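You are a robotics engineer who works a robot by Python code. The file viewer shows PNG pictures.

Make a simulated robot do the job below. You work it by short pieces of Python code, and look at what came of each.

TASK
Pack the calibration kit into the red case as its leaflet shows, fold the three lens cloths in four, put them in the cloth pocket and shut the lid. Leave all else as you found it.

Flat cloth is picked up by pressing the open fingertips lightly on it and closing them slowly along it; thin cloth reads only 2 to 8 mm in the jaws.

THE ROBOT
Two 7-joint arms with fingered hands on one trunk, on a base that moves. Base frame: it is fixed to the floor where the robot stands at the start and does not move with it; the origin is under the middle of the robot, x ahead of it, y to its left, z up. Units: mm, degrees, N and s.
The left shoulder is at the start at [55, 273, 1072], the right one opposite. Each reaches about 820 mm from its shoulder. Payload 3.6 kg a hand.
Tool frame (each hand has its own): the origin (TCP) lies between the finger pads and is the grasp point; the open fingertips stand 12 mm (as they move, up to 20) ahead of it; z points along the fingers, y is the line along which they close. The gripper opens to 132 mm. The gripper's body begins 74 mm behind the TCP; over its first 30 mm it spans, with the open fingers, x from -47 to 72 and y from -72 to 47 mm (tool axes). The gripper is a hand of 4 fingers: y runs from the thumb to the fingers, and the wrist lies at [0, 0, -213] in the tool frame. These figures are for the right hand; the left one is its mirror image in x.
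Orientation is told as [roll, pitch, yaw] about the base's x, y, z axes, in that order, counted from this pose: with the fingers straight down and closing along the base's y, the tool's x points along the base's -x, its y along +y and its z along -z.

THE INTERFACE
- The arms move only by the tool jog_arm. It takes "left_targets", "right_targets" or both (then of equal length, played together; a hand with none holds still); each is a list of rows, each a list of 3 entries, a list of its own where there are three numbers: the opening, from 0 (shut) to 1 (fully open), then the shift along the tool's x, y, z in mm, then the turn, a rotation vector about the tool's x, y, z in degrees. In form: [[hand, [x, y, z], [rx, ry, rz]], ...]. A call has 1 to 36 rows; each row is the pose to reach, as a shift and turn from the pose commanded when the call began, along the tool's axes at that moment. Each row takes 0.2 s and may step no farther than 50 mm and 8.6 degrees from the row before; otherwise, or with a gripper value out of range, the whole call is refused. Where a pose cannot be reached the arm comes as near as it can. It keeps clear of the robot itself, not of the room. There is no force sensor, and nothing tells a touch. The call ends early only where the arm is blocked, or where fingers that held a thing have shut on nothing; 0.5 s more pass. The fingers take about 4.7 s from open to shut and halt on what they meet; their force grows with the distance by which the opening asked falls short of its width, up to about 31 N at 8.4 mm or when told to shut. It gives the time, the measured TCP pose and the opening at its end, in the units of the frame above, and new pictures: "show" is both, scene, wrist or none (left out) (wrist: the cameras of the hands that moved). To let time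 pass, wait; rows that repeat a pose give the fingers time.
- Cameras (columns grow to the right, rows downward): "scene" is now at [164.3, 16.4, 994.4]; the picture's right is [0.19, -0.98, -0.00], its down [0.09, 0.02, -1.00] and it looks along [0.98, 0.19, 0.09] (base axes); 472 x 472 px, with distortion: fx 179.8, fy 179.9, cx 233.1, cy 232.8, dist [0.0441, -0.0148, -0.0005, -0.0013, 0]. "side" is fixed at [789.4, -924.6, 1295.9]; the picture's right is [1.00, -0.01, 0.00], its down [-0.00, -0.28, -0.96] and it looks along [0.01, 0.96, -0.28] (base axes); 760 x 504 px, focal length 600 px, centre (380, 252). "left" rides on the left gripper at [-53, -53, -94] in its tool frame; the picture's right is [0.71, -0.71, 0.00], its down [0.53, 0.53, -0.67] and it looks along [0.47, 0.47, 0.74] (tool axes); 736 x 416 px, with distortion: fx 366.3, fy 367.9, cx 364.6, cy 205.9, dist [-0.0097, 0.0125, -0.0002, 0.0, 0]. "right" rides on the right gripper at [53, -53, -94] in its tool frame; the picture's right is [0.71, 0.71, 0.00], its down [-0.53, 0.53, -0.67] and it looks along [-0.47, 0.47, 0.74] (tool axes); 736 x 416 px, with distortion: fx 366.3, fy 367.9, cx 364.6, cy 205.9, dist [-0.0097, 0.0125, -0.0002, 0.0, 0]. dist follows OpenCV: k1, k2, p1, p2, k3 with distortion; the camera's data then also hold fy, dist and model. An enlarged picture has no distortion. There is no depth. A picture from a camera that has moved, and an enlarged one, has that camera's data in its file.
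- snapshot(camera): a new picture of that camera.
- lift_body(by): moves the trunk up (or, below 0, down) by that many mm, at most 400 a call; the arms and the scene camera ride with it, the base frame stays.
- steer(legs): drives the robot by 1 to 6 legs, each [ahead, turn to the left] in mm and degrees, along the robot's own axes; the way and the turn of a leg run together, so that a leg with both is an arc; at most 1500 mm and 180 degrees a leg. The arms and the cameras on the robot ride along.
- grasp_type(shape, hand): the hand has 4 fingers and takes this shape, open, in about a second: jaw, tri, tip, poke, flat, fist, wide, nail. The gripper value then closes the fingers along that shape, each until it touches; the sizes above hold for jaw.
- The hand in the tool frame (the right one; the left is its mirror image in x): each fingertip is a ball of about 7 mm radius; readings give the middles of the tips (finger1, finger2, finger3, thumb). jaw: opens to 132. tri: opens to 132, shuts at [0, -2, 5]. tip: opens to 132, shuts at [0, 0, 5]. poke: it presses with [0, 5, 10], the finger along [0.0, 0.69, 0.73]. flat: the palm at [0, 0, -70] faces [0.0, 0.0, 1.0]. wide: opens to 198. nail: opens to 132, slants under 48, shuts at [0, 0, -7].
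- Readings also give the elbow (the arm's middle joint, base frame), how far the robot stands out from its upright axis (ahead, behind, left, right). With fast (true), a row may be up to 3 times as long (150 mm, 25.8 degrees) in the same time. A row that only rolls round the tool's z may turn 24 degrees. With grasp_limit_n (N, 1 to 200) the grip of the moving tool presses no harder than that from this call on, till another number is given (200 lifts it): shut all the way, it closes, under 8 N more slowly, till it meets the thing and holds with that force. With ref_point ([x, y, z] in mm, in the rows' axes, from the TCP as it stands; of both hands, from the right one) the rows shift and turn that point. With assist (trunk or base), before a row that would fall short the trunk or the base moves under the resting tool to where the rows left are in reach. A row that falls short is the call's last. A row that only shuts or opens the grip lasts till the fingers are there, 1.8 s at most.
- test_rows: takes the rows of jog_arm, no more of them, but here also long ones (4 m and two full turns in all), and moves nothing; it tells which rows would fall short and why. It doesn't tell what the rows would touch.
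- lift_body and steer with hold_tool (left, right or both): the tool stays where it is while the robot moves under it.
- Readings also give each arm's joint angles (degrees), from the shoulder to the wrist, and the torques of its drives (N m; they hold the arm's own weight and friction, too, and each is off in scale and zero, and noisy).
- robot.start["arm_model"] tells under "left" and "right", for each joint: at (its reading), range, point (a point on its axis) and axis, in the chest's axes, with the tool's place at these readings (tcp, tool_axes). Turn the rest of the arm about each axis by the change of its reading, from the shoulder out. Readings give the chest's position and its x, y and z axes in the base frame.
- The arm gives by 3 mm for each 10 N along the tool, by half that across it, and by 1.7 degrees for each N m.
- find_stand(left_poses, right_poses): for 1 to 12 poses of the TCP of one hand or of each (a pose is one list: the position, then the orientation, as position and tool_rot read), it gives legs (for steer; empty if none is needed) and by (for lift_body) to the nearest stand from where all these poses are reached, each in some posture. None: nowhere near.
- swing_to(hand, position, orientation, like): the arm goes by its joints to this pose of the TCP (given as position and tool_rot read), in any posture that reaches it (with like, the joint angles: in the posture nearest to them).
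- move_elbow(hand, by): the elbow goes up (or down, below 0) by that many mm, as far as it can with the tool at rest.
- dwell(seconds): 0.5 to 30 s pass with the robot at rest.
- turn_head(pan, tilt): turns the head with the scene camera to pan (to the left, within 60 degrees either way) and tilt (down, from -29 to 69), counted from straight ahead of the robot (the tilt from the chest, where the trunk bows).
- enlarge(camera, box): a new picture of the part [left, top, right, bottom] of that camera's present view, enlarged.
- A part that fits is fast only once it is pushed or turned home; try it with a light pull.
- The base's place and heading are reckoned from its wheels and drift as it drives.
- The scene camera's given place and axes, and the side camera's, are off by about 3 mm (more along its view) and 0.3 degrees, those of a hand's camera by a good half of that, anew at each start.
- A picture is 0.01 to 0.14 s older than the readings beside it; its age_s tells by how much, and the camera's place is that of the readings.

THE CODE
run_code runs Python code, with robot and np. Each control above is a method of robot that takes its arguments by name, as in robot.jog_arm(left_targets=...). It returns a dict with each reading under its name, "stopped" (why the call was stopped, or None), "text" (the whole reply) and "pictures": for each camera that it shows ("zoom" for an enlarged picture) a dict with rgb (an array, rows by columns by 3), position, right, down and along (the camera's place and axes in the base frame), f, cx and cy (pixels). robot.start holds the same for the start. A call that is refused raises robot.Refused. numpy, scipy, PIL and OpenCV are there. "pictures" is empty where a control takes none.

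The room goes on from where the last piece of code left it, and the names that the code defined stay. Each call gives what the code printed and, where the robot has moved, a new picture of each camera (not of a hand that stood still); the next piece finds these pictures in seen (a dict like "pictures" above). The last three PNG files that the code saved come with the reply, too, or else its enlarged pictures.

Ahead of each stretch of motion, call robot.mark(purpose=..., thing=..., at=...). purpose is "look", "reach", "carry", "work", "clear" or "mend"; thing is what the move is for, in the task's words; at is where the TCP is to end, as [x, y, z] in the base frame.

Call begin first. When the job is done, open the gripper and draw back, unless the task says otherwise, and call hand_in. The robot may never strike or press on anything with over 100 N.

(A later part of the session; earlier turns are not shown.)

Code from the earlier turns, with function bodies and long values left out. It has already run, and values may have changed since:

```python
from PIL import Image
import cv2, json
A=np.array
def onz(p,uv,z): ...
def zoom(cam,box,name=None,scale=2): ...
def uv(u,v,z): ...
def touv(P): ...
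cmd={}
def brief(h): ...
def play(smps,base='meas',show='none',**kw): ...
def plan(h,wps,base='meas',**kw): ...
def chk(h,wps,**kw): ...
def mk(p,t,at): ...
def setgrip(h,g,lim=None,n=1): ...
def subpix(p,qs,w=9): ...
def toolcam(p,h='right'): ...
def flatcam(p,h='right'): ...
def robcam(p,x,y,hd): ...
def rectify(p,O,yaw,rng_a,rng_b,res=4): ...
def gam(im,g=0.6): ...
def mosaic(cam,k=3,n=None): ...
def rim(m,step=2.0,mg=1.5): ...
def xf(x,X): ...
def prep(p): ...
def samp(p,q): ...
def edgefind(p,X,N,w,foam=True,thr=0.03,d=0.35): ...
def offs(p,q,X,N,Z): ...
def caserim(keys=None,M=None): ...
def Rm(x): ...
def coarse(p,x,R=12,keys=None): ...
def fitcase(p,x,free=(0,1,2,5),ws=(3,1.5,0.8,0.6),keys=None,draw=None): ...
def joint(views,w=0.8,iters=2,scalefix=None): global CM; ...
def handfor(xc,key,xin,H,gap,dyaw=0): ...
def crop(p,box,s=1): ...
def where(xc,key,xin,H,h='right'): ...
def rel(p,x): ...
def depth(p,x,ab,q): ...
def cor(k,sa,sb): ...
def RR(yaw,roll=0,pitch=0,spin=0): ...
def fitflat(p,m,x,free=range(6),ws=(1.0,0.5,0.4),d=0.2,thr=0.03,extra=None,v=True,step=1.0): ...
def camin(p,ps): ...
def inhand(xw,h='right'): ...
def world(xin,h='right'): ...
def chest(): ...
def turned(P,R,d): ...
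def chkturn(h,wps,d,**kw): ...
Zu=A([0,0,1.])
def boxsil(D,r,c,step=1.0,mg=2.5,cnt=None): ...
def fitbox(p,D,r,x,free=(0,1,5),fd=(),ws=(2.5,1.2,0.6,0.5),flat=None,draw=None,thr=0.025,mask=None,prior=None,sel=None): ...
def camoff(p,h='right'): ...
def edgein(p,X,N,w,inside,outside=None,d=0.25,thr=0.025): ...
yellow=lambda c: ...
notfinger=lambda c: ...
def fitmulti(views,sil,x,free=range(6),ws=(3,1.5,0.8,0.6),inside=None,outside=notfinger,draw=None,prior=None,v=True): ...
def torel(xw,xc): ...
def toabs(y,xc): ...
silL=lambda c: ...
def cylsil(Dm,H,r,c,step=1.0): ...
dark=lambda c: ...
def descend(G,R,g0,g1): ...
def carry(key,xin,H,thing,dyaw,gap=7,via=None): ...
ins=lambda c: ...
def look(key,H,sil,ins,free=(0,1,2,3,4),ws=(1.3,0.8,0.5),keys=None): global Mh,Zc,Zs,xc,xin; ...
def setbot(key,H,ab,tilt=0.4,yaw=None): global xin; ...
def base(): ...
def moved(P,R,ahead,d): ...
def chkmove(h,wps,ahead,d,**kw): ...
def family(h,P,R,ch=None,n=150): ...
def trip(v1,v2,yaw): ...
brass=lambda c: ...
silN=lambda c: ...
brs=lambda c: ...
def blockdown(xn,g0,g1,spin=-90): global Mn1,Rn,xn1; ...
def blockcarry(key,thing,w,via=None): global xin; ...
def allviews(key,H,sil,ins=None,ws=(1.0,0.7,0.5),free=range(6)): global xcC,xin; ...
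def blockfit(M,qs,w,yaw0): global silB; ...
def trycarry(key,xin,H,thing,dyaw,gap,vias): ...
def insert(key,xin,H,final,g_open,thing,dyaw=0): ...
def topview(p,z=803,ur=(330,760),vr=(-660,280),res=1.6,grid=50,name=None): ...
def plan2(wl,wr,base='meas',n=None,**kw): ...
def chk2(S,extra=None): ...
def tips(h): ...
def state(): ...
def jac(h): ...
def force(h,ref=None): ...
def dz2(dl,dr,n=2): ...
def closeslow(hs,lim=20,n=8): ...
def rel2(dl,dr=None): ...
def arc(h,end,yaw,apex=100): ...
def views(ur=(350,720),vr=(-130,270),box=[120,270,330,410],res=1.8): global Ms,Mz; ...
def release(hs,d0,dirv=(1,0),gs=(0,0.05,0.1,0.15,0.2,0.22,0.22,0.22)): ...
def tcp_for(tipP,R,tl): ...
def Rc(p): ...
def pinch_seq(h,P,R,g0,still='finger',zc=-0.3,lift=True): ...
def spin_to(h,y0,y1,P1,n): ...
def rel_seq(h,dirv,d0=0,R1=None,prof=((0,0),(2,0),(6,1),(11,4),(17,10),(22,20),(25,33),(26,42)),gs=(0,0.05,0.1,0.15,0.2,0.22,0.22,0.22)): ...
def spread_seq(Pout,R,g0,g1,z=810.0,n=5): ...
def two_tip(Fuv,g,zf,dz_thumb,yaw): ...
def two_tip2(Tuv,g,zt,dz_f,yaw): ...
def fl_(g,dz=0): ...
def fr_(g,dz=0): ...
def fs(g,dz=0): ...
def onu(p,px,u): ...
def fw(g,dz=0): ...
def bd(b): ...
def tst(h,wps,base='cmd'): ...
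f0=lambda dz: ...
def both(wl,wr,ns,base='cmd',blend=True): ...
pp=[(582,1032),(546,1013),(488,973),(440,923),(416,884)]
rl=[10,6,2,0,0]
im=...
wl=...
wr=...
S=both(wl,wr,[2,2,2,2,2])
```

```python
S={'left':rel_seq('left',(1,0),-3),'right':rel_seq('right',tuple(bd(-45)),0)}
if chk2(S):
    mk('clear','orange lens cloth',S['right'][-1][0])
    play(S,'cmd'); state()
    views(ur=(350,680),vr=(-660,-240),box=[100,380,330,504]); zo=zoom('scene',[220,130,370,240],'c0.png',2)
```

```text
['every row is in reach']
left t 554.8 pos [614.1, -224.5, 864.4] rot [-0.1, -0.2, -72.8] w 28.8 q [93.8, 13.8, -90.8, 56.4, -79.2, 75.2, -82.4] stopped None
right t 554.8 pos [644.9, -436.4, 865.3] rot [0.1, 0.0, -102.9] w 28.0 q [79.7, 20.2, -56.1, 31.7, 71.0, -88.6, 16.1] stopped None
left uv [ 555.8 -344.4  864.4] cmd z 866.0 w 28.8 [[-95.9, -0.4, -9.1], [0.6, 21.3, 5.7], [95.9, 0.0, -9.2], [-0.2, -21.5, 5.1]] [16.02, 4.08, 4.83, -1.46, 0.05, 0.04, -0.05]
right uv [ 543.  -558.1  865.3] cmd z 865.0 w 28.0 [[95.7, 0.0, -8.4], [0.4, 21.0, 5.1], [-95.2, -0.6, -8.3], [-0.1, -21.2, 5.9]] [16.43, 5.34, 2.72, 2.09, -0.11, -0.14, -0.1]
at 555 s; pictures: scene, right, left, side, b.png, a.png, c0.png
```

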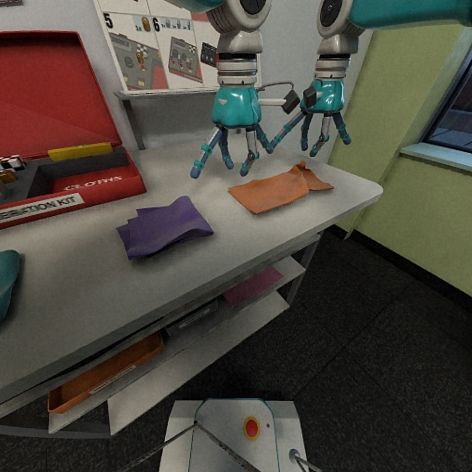

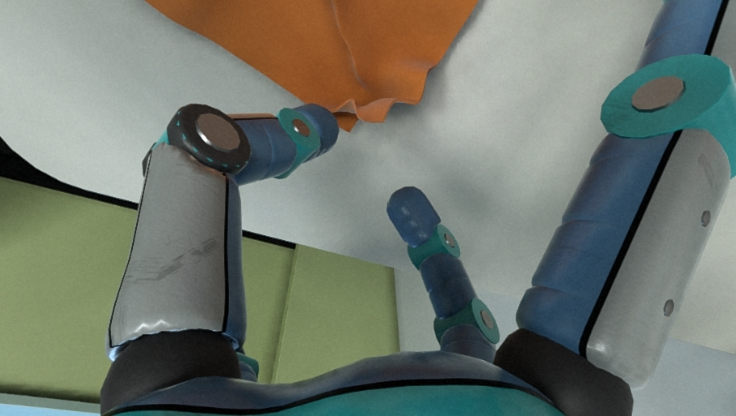

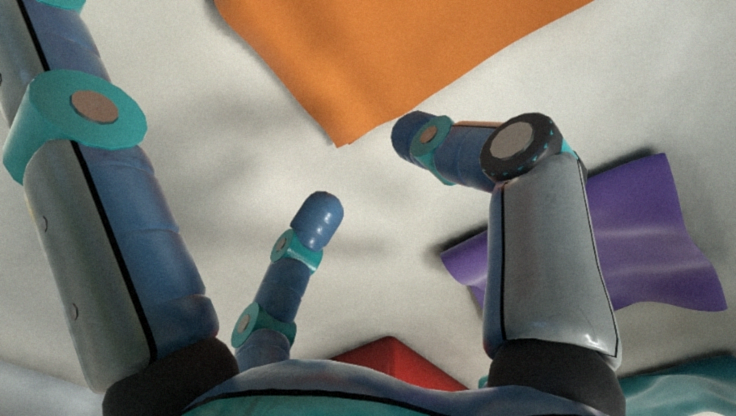

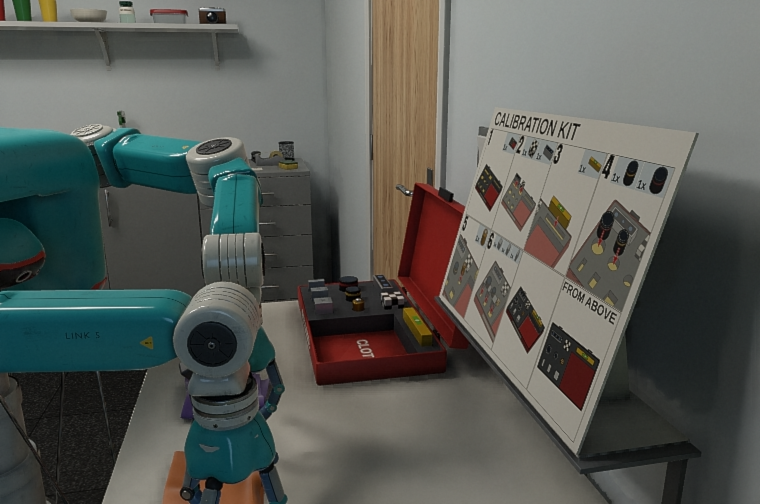

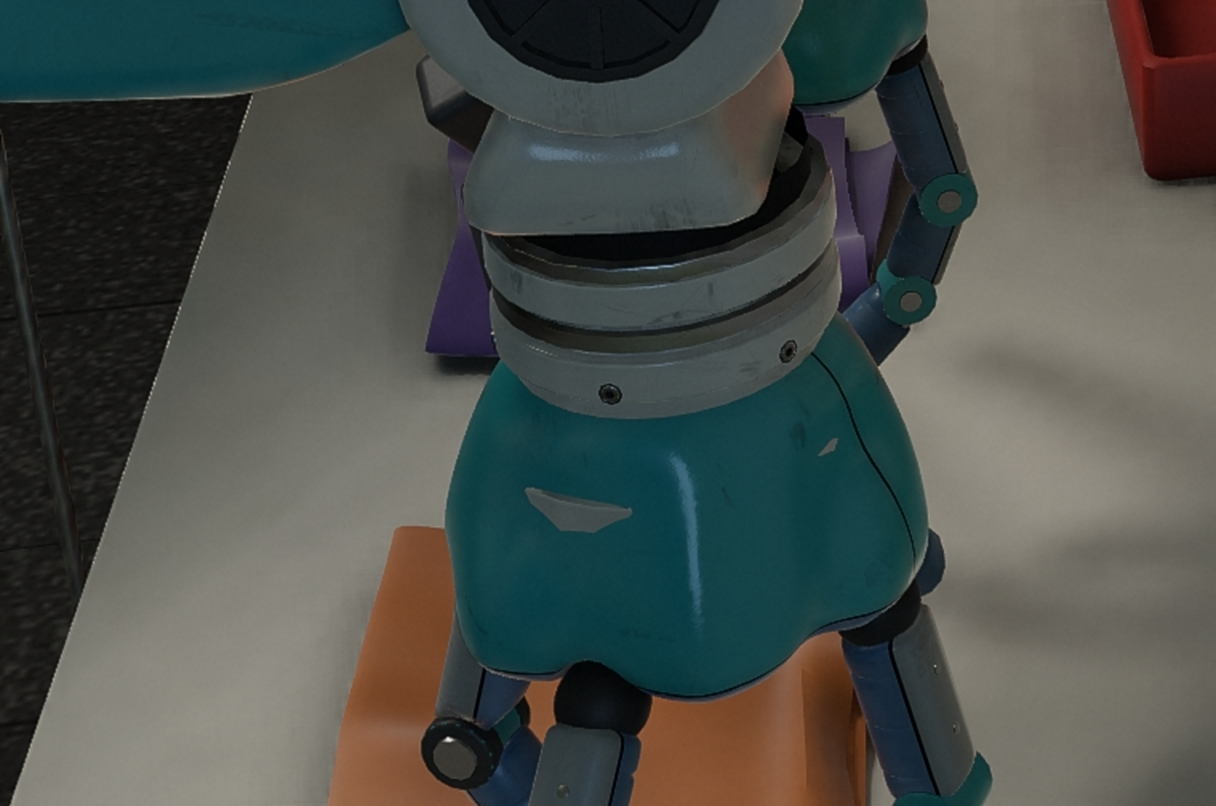

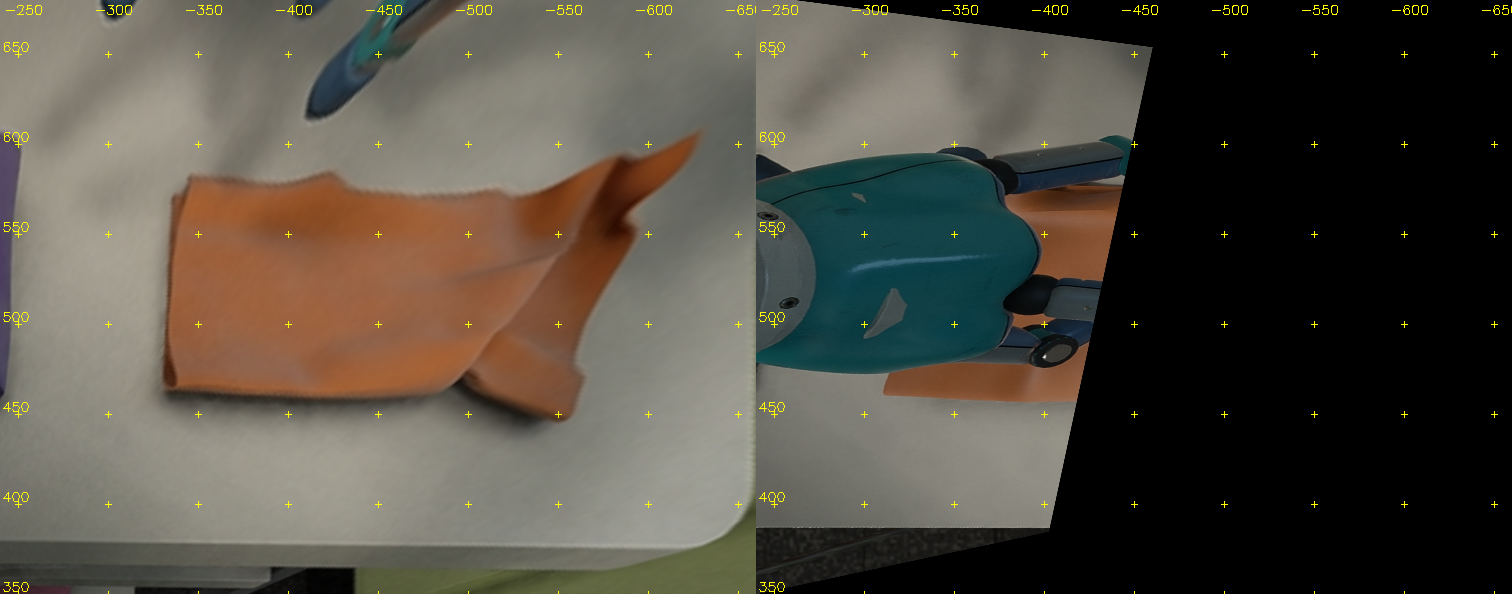

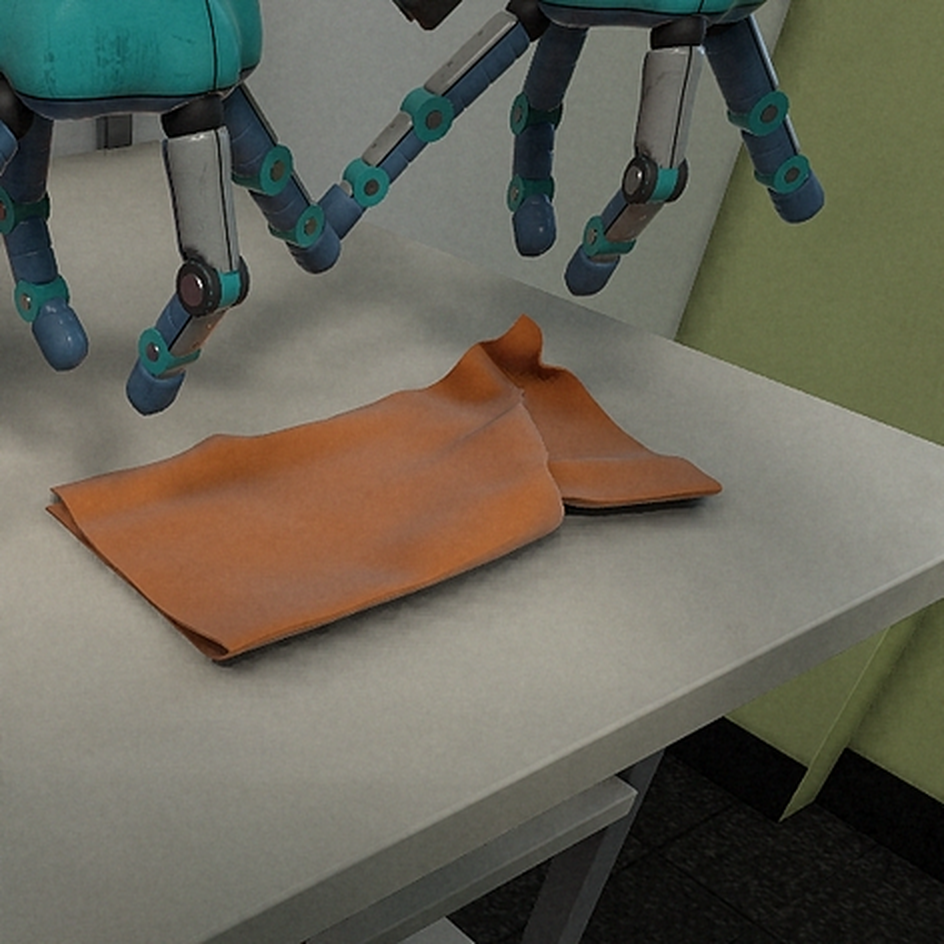

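```python
y4=11.0
def fo(g,dz=0): return two_tip((476,-460),g,807.0+dz,0.3,y4)
wl=[(uv(530,-290,900),RR(-76),0.21),(uv(455,-90,945),RR(-80),0.21)]
wr=[(uv(530,-548,872),RR(-80),0.25),fo(0.41,42)]
S=both(wl,wr,[4,12])
if chk2(S):
    mk('reach','orange lens cloth',fo(0.41)[0])
    play(S,'cmd'); state()
    p=robot.snapshot(camera='right')['pictures']['right']
    im=topview(p,z=805,ur=(420,600),vr=(-600,-400),res=4,grid=20)
    for t in tips('right'):
        t=touv(t); cv2.circle(im,(int((-400-t[1])*4),int((600-t[0])*4)),28,(0,255,0),1)
    Image.fromarray(im).save('a.png')
```

```text
['every row is in reach']
left t 558.4 pos [462.8, 4.7, 942.6] rot [0.1, -0.3, -80.0] w 27.7 q [99.9, 57.7, -89.7, 136.2, -84.1, 72.2, -52.2] stopped None
right t 558.4 pos [566.2, -387.4, 854.1] rot [-0.3, 0.1, 11.2] w 52.9 q [71.8, 36.2, -64.3, 75.5, 77.0, -89.3, -71.1] stopped None
left uv [454.1 -89.2 942.6] cmd z 945.0 w 27.7 [[-95.9, -0.4, -9.1], [0.6, 21.3, 5.7], [95.9, 0.0, -9.2], [0.4, -20.5, 5.2]] [11.07, 2.38, 4.86, -1.02, 0.1, 0.06, -0.05]
right uv [ 475.9 -494.2  854.1] cmd z 854.1 w 52.9 [[95.7, 0.0, -8.4], [1.1, 34.3, 6.0], [-95.2, -0.6, -8.3], [0.0, -33.6, 6.7]] [14.5, 4.69, 5.5, 1.41, -0.04, -0.26, -0.07]
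at 558 s; pictures: scene, right, left, side, a.png
```

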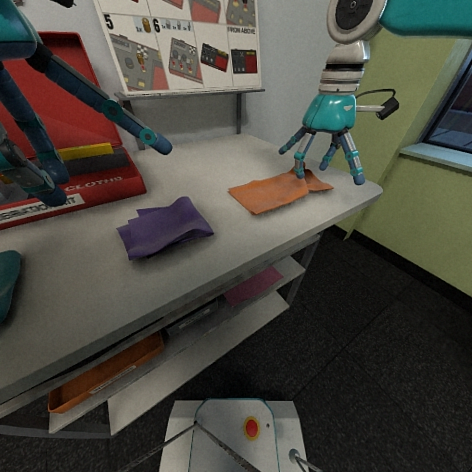

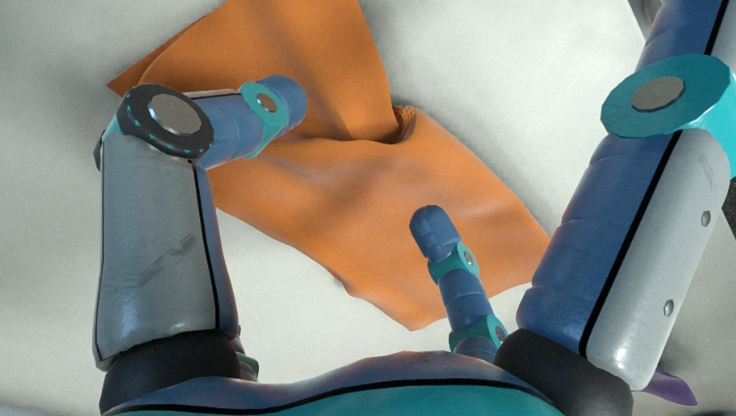

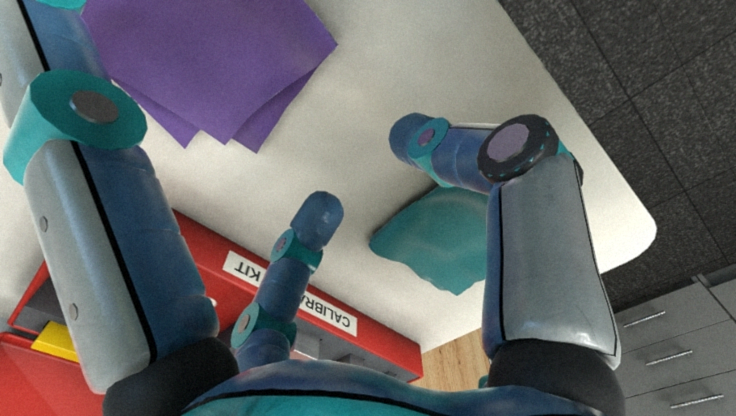

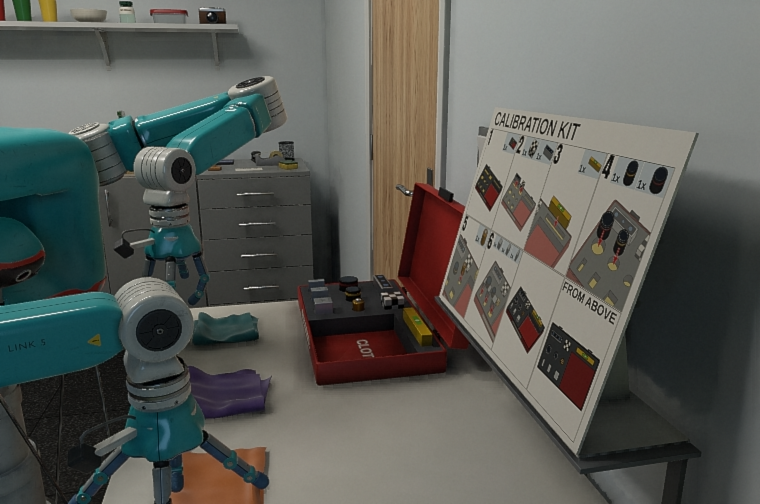

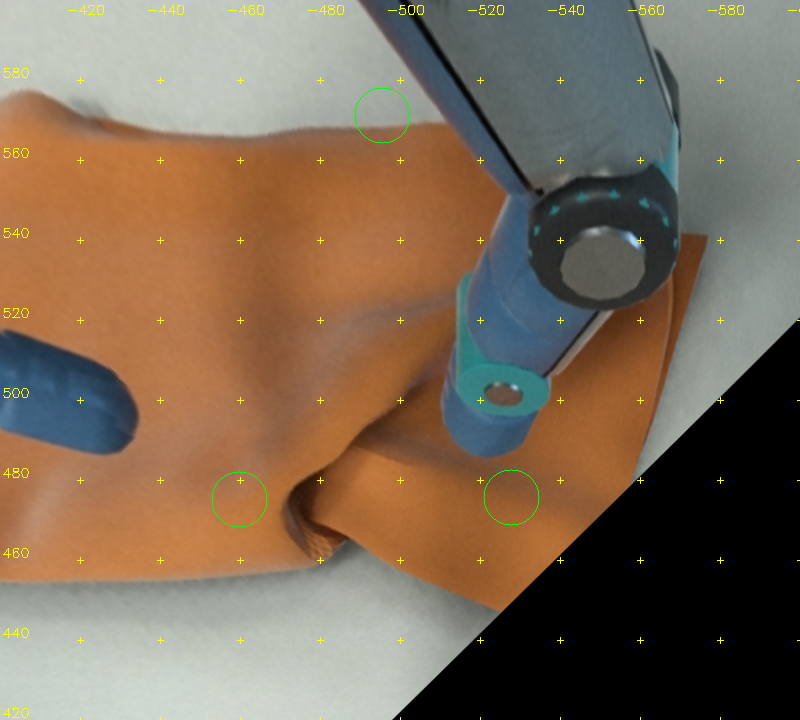

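```python
def fo(g,dz=0): return two_tip((473,-446),g,807.0+dz,0.2,y4)
g0=0.52
S=plan('right',[fo(g0,28),fo(g0,16)],'cmd',n=5,blend=10)+[fo(g0,8),fo(g0,2),fo(g0)]+[fo(g) for g in np.linspace(g0,0.76,9)[1:]]+[fo(0.76),fo(0.76,5),fo(0.76,18),fo(0.76,34),fo(0.76,42)]
mk('work','orange lens cloth',S[-1][0])
play({'right':S},'cmd'); state()
p=robot.snapshot(camera='right')['pictures']['right']
zo=zoom('scene',[220,130,370,240],'c0.png',2)
Image.fromarray(np.hstack([topview(zo,z=805,ur=(420,620),vr=(-620,-310),res=2.6,grid=20),topview(p,z=805,ur=(420,620),vr=(-620,-310),res=2.6,grid=20)])).save('a.png')
```

```text
right t 563.0 pos [564.4, -397.1, 854.1] rot [-0.3, 0.1, 11.0] w 96.6 q [71.1, 37.1, -63.4, 75.6, 76.6, -89.7, -72.0] stopped None
left uv [454.1 -89.5 942.7] cmd z 945.0 w 27.7 [[-95.9, -0.4, -9.1], [0.6, 21.3, 5.7], [95.9, 0.0, -9.2], [0.4, -20.5, 5.2]] [11.27, 2.79, 4.96, -0.98, 0.03, -0.05, 0.01]
right uv [ 472.1 -503.3  854.1] cmd z 854.1 w 96.6 [[95.7, 0.0, -8.4], [-0.5, 55.3, 4.5], [-96.3, -0.3, -8.2], [-0.1, -57.0, 6.0]] [14.52, 5.61, 5.54, 1.51, -0.12, -0.23, -0.09]
at 563 s; pictures: scene, right, side, c0.png, a.png
```

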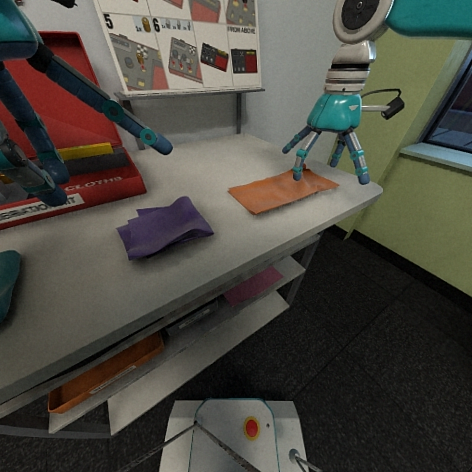

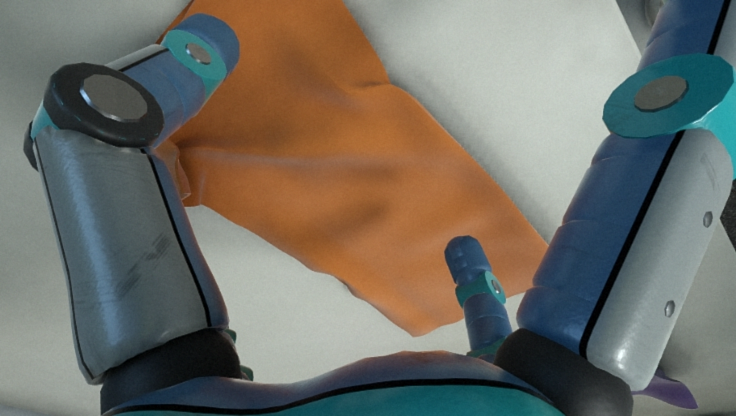

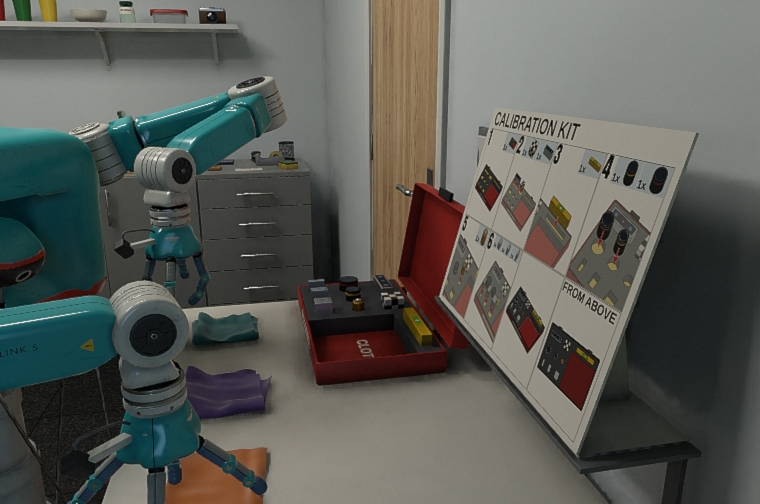

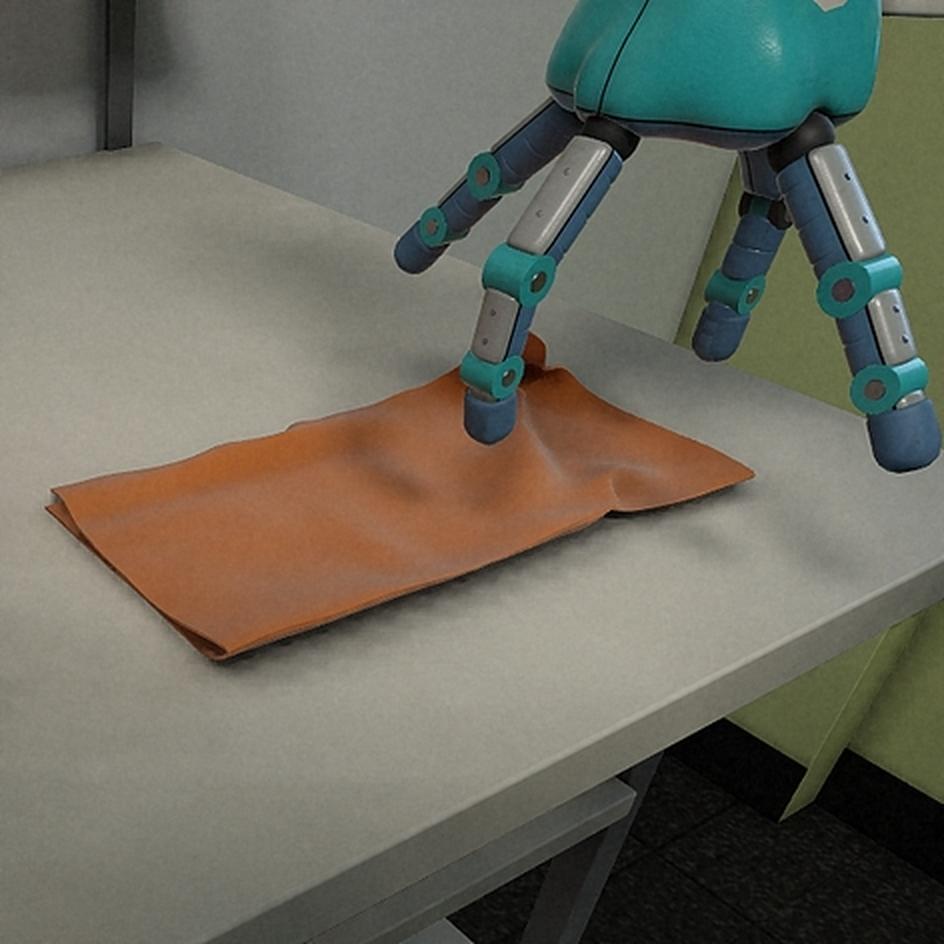

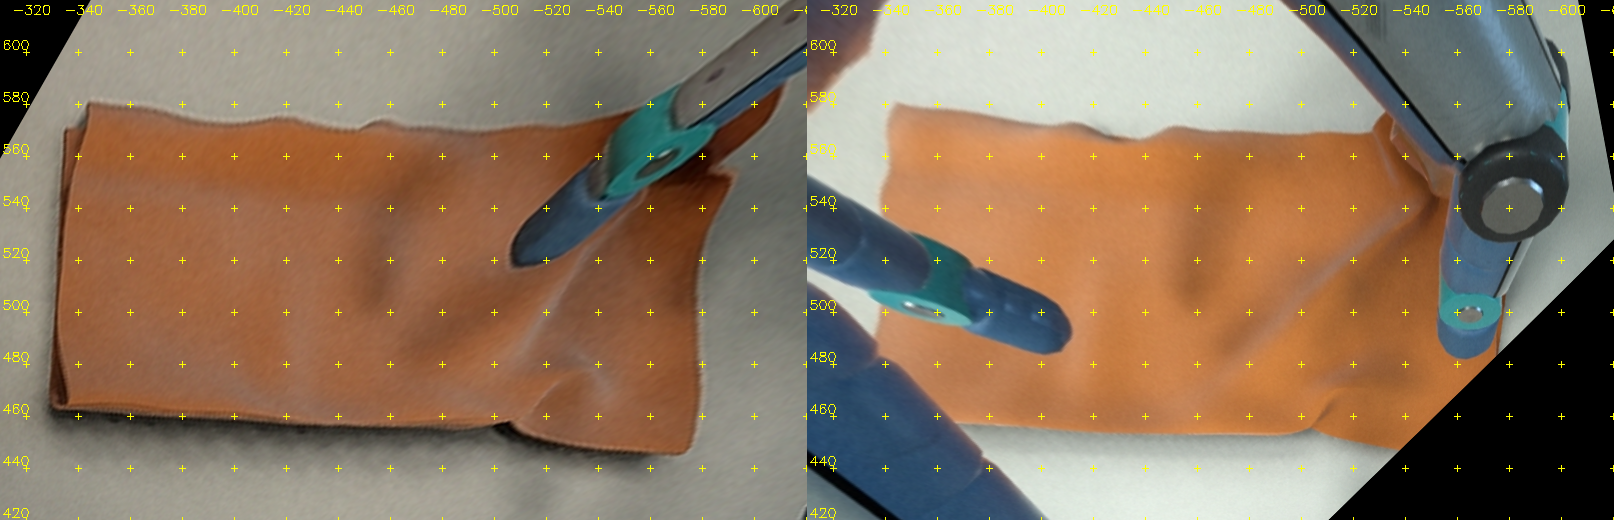

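```python
y2=8.7; g0=0.44; R2=RR(y2,0.1); P2=uv(496,-567,808.2)+R2@A([0,7+66*g0,0]); P2[2]=808.2
S=plan('right',[(P2+Zu*36,R2,0.43),(P2+Zu*22,R2,0.43)],'cmd',n=9,blend=10)+[(P2+Zu*dz,R2,g0) for dz in (12,5,1,0)]
mk('reach','orange lens cloth',P2)
play({'right':S},'cmd'); state()
z0=zoom('right',[100,0,600,380],'c0.png',1.2)
```

```text
right t 565.7 pos [595.1, -419.1, 813.1] rot [-0.2, -0.1, 8.9] w 59.1 q [70.5, 30.6, -64.1, 58.6, 74.5, -84.5, -80.4] stopped None
left uv [453.5 -89.1 943. ] cmd z 945.0 w 27.7 [[-95.9, -0.4, -9.1], [0.6, 21.3, 5.7], [95.9, 0.0, -9.2], [0.4, -20.5, 5.2]] [10.79, 2.32, 4.64, -0.83, -0.02, -0.04, 0.01]
right uv [ 497.7 -531.1  813.1] cmd z 808.2 w 59.1 [[94.8, 0.3, -8.1], [-0.1, 36.2, 5.3], [-94.8, -0.1, -8.0], [-0.2, -34.0, 5.0]] [10.51, 3.07, 2.48, 0.86, -0.06, 0.4, -0.13]
at 566 s; pictures: scene, right, side, c0.png
```

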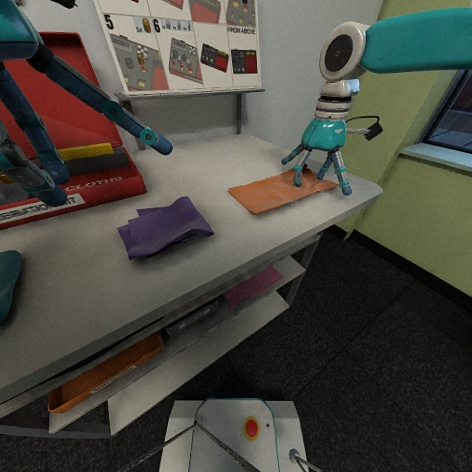

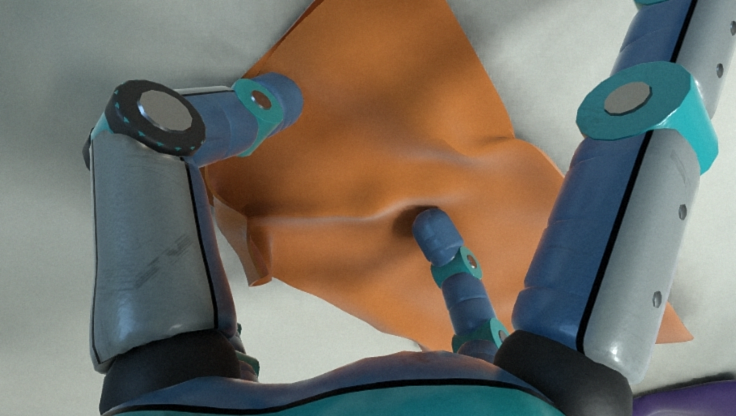

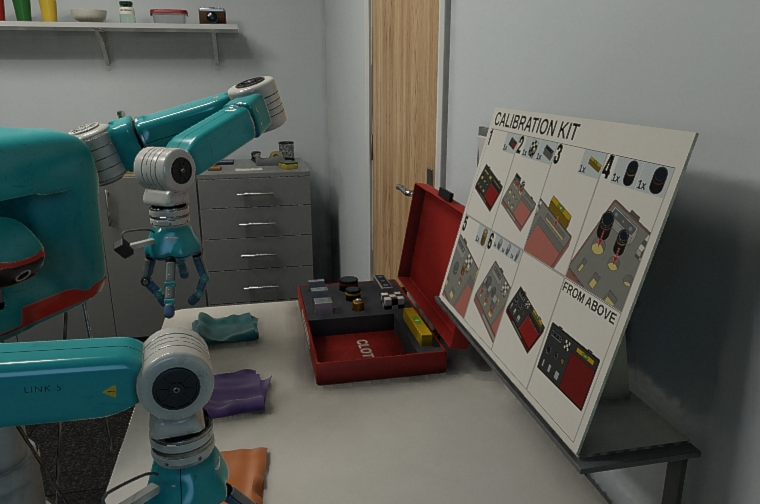

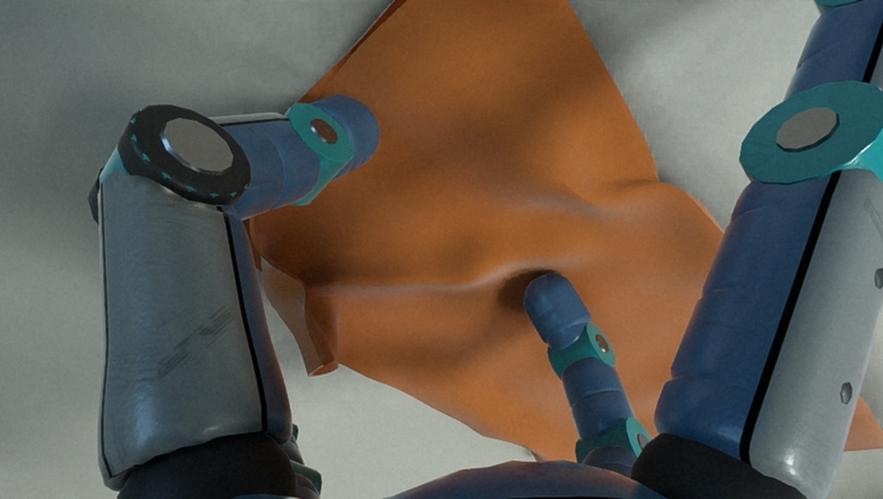

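```python
S=[(P2,R2,float(g)) for g in np.arange(g0-0.025,0.1,-0.025)]+[(P2,R2,0.1),(P2,R2,0.1)]
play({'right':S},'cmd',grasp_limit_n=20); state()
z0=zoom('right',[100,0,600,380],'c0.png',1.4); zo=zoom('scene',[220,130,370,240],'b.png',2)
```

```text
STOPPED stopped in row 4 (right hand): the held thing left the tool; the commanded pose is now the measured one
right t 570.1 pos [595.4, -418.7, 812.0] rot [-0.3, 0.0, 9.0] w 12.0 q [70.5, 30.4, -64.2, 58.6, 74.4, -84.5, -80.4] stopped stopped in row 4 (right hand): the held thing left the tool; the commanded pose is now the measured one
left uv [453.6 -89.2 943. ] cmd z 943.0 w 27.7 [[-95.9, -0.4, -9.1], [0.6, 21.3, 5.7], [95.9, 0.0, -9.2], [0.4, -20.5, 5.2]] [11.14, 2.97, 4.89, -0.72, 0.01, -0.01, 0.0]
right uv [ 498.1 -530.7  812. ] cmd z 812.0 w 12.0 [[85.0, 0.1, -0.9], [0.3, -8.6, -0.4], [-80.8, 0.3, 0.4], [-0.4, -22.7, 3.0]] [13.31, 5.68, 3.52, 1.35, -0.22, -0.26, -0.01]
at 571 s; pictures: scene, right, side, c0.png, b.png
```

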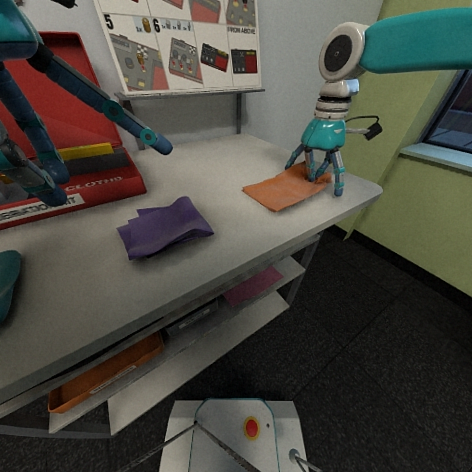

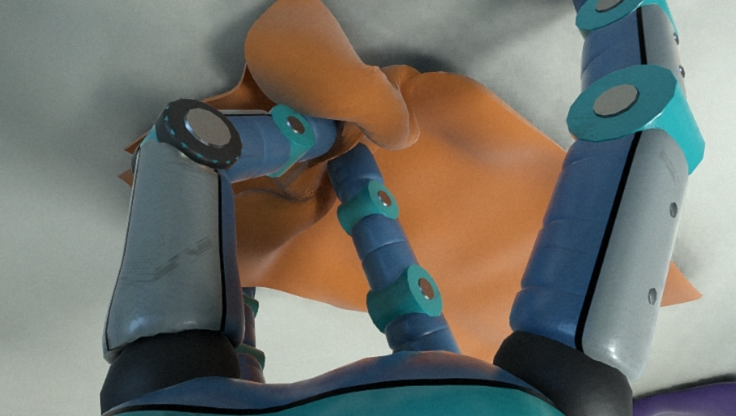

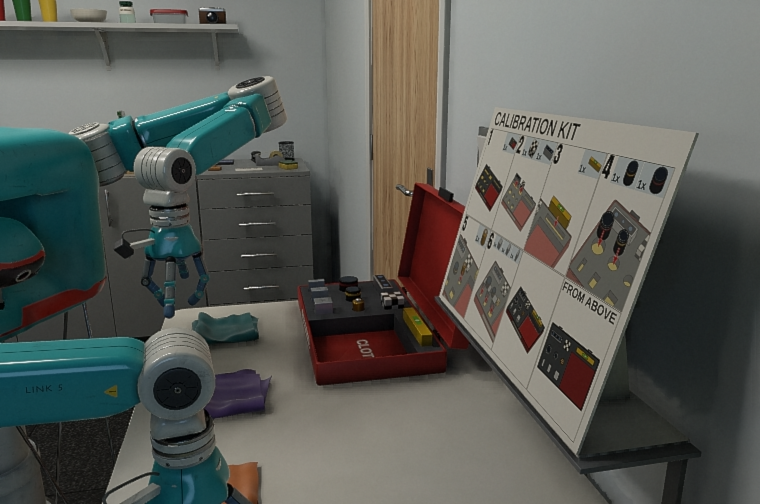

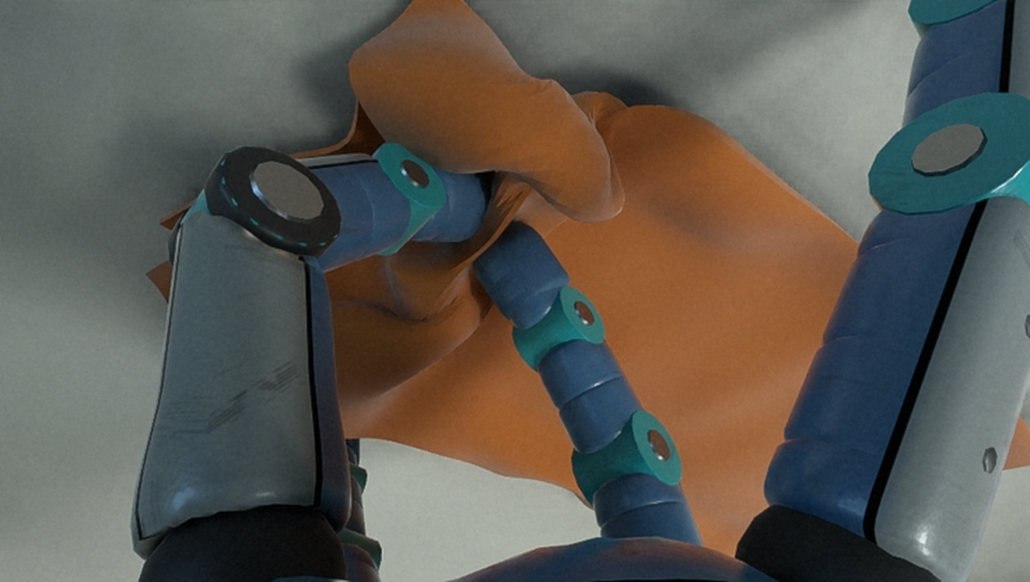

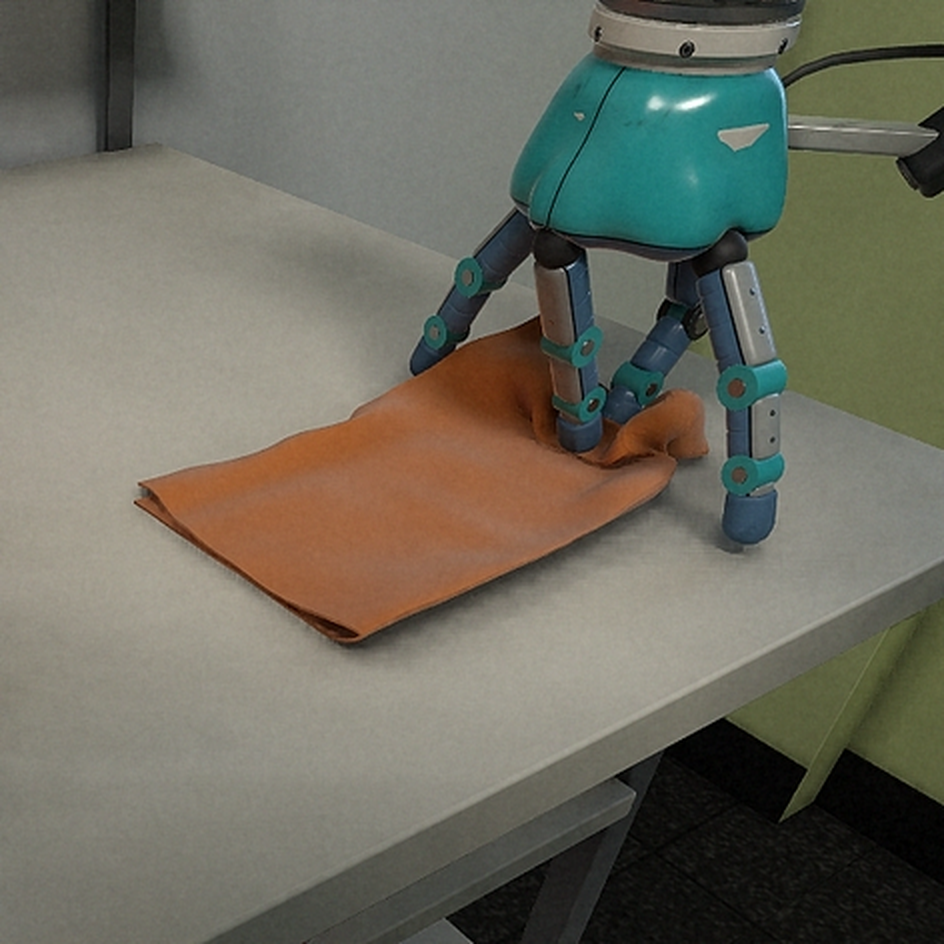

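```python
z0=zoom('right',[200,0,480,260],'c0.png',2); zo=zoom('scene',[285,150,350,205],'b.png',2)
zo2=zoom('scene',[220,130,370,240],'c1.png',2)
p=robot.snapshot(camera='right')['pictures']['right']
Image.fromarray(np.hstack([topview(zo2,z=805,ur=(420,620),vr=(-620,-310),res=2.6,grid=20),topview(p,z=805,ur=(420,620),vr=(-620,-310),res=2.6,grid=20)])).save('a.png')
import os; os.remove('c1.png')
```

```text
at 571 s; pictures: c0.png, b.png, a.png
```

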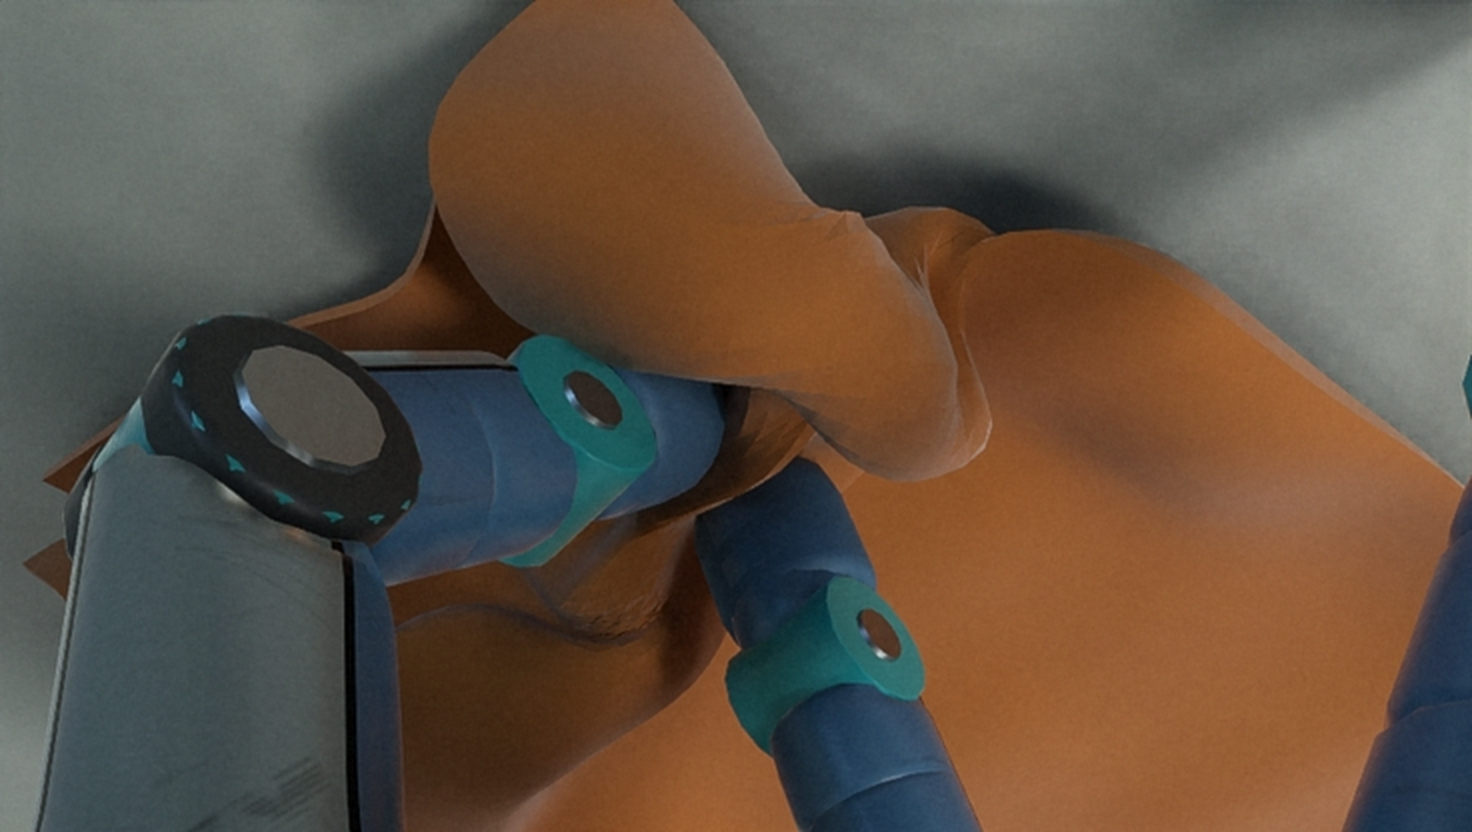

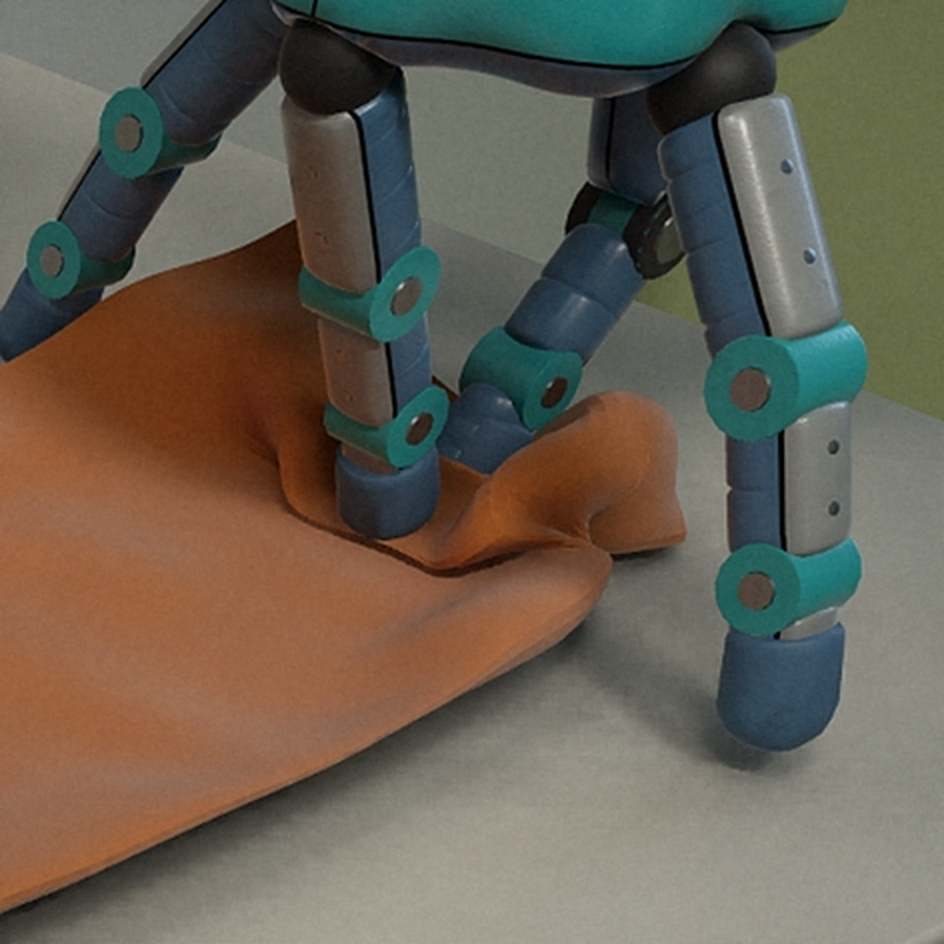

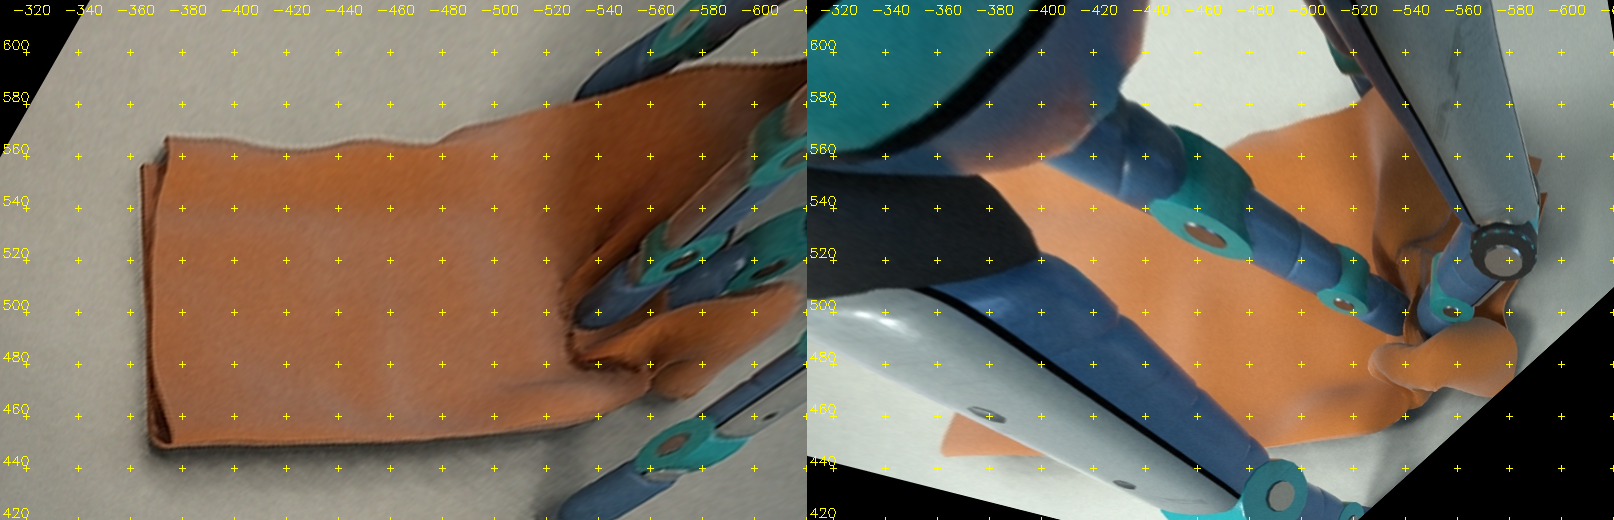

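```python
P,R=cmd['right']; R2=RR(y2,0)
mk('work','orange lens cloth',P+Zu*38)
play({'right':[(P+Zu*dz,R2,0.0) for dz in (1,6,16,27,35,38)]},'cmd',grasp_limit_n=20); state()
z0=zoom('right',[100,0,600,380],'c0.png',1.4); zo=zoom('scene',[230,130,370,240],'b.png',2)
```

```text
right t 572.4 pos [595.4, -419.8, 847.8] rot [0.0, 0.0, 8.6] w 10.1 q [72.7, 32.6, -62.4, 61.7, 75.9, -88.3, -78.9] stopped None
left uv [454.2 -89.7 942.7] cmd z 943.0 w 27.7 [[-95.9, -0.4, -9.1], [0.6, 21.3, 5.7], [95.9, 0.0, -9.2], [0.4, -20.5, 5.2]] [11.07, 2.91, 4.89, -0.6, 0.0, -0.02, 0.03]
right uv [ 497.9 -531.8  847.8] cmd z 850.0 w 10.1 [[75.4, 0.8, 4.0], [0.4, -9.2, 2.5], [-75.9, 0.0, 4.5], [-0.1, -23.3, 4.1]] [15.65, 5.76, 4.78, 1.56, -0.08, -0.15, -0.08]
at 573 s; pictures: scene, right, side, c0.png, b.png
```

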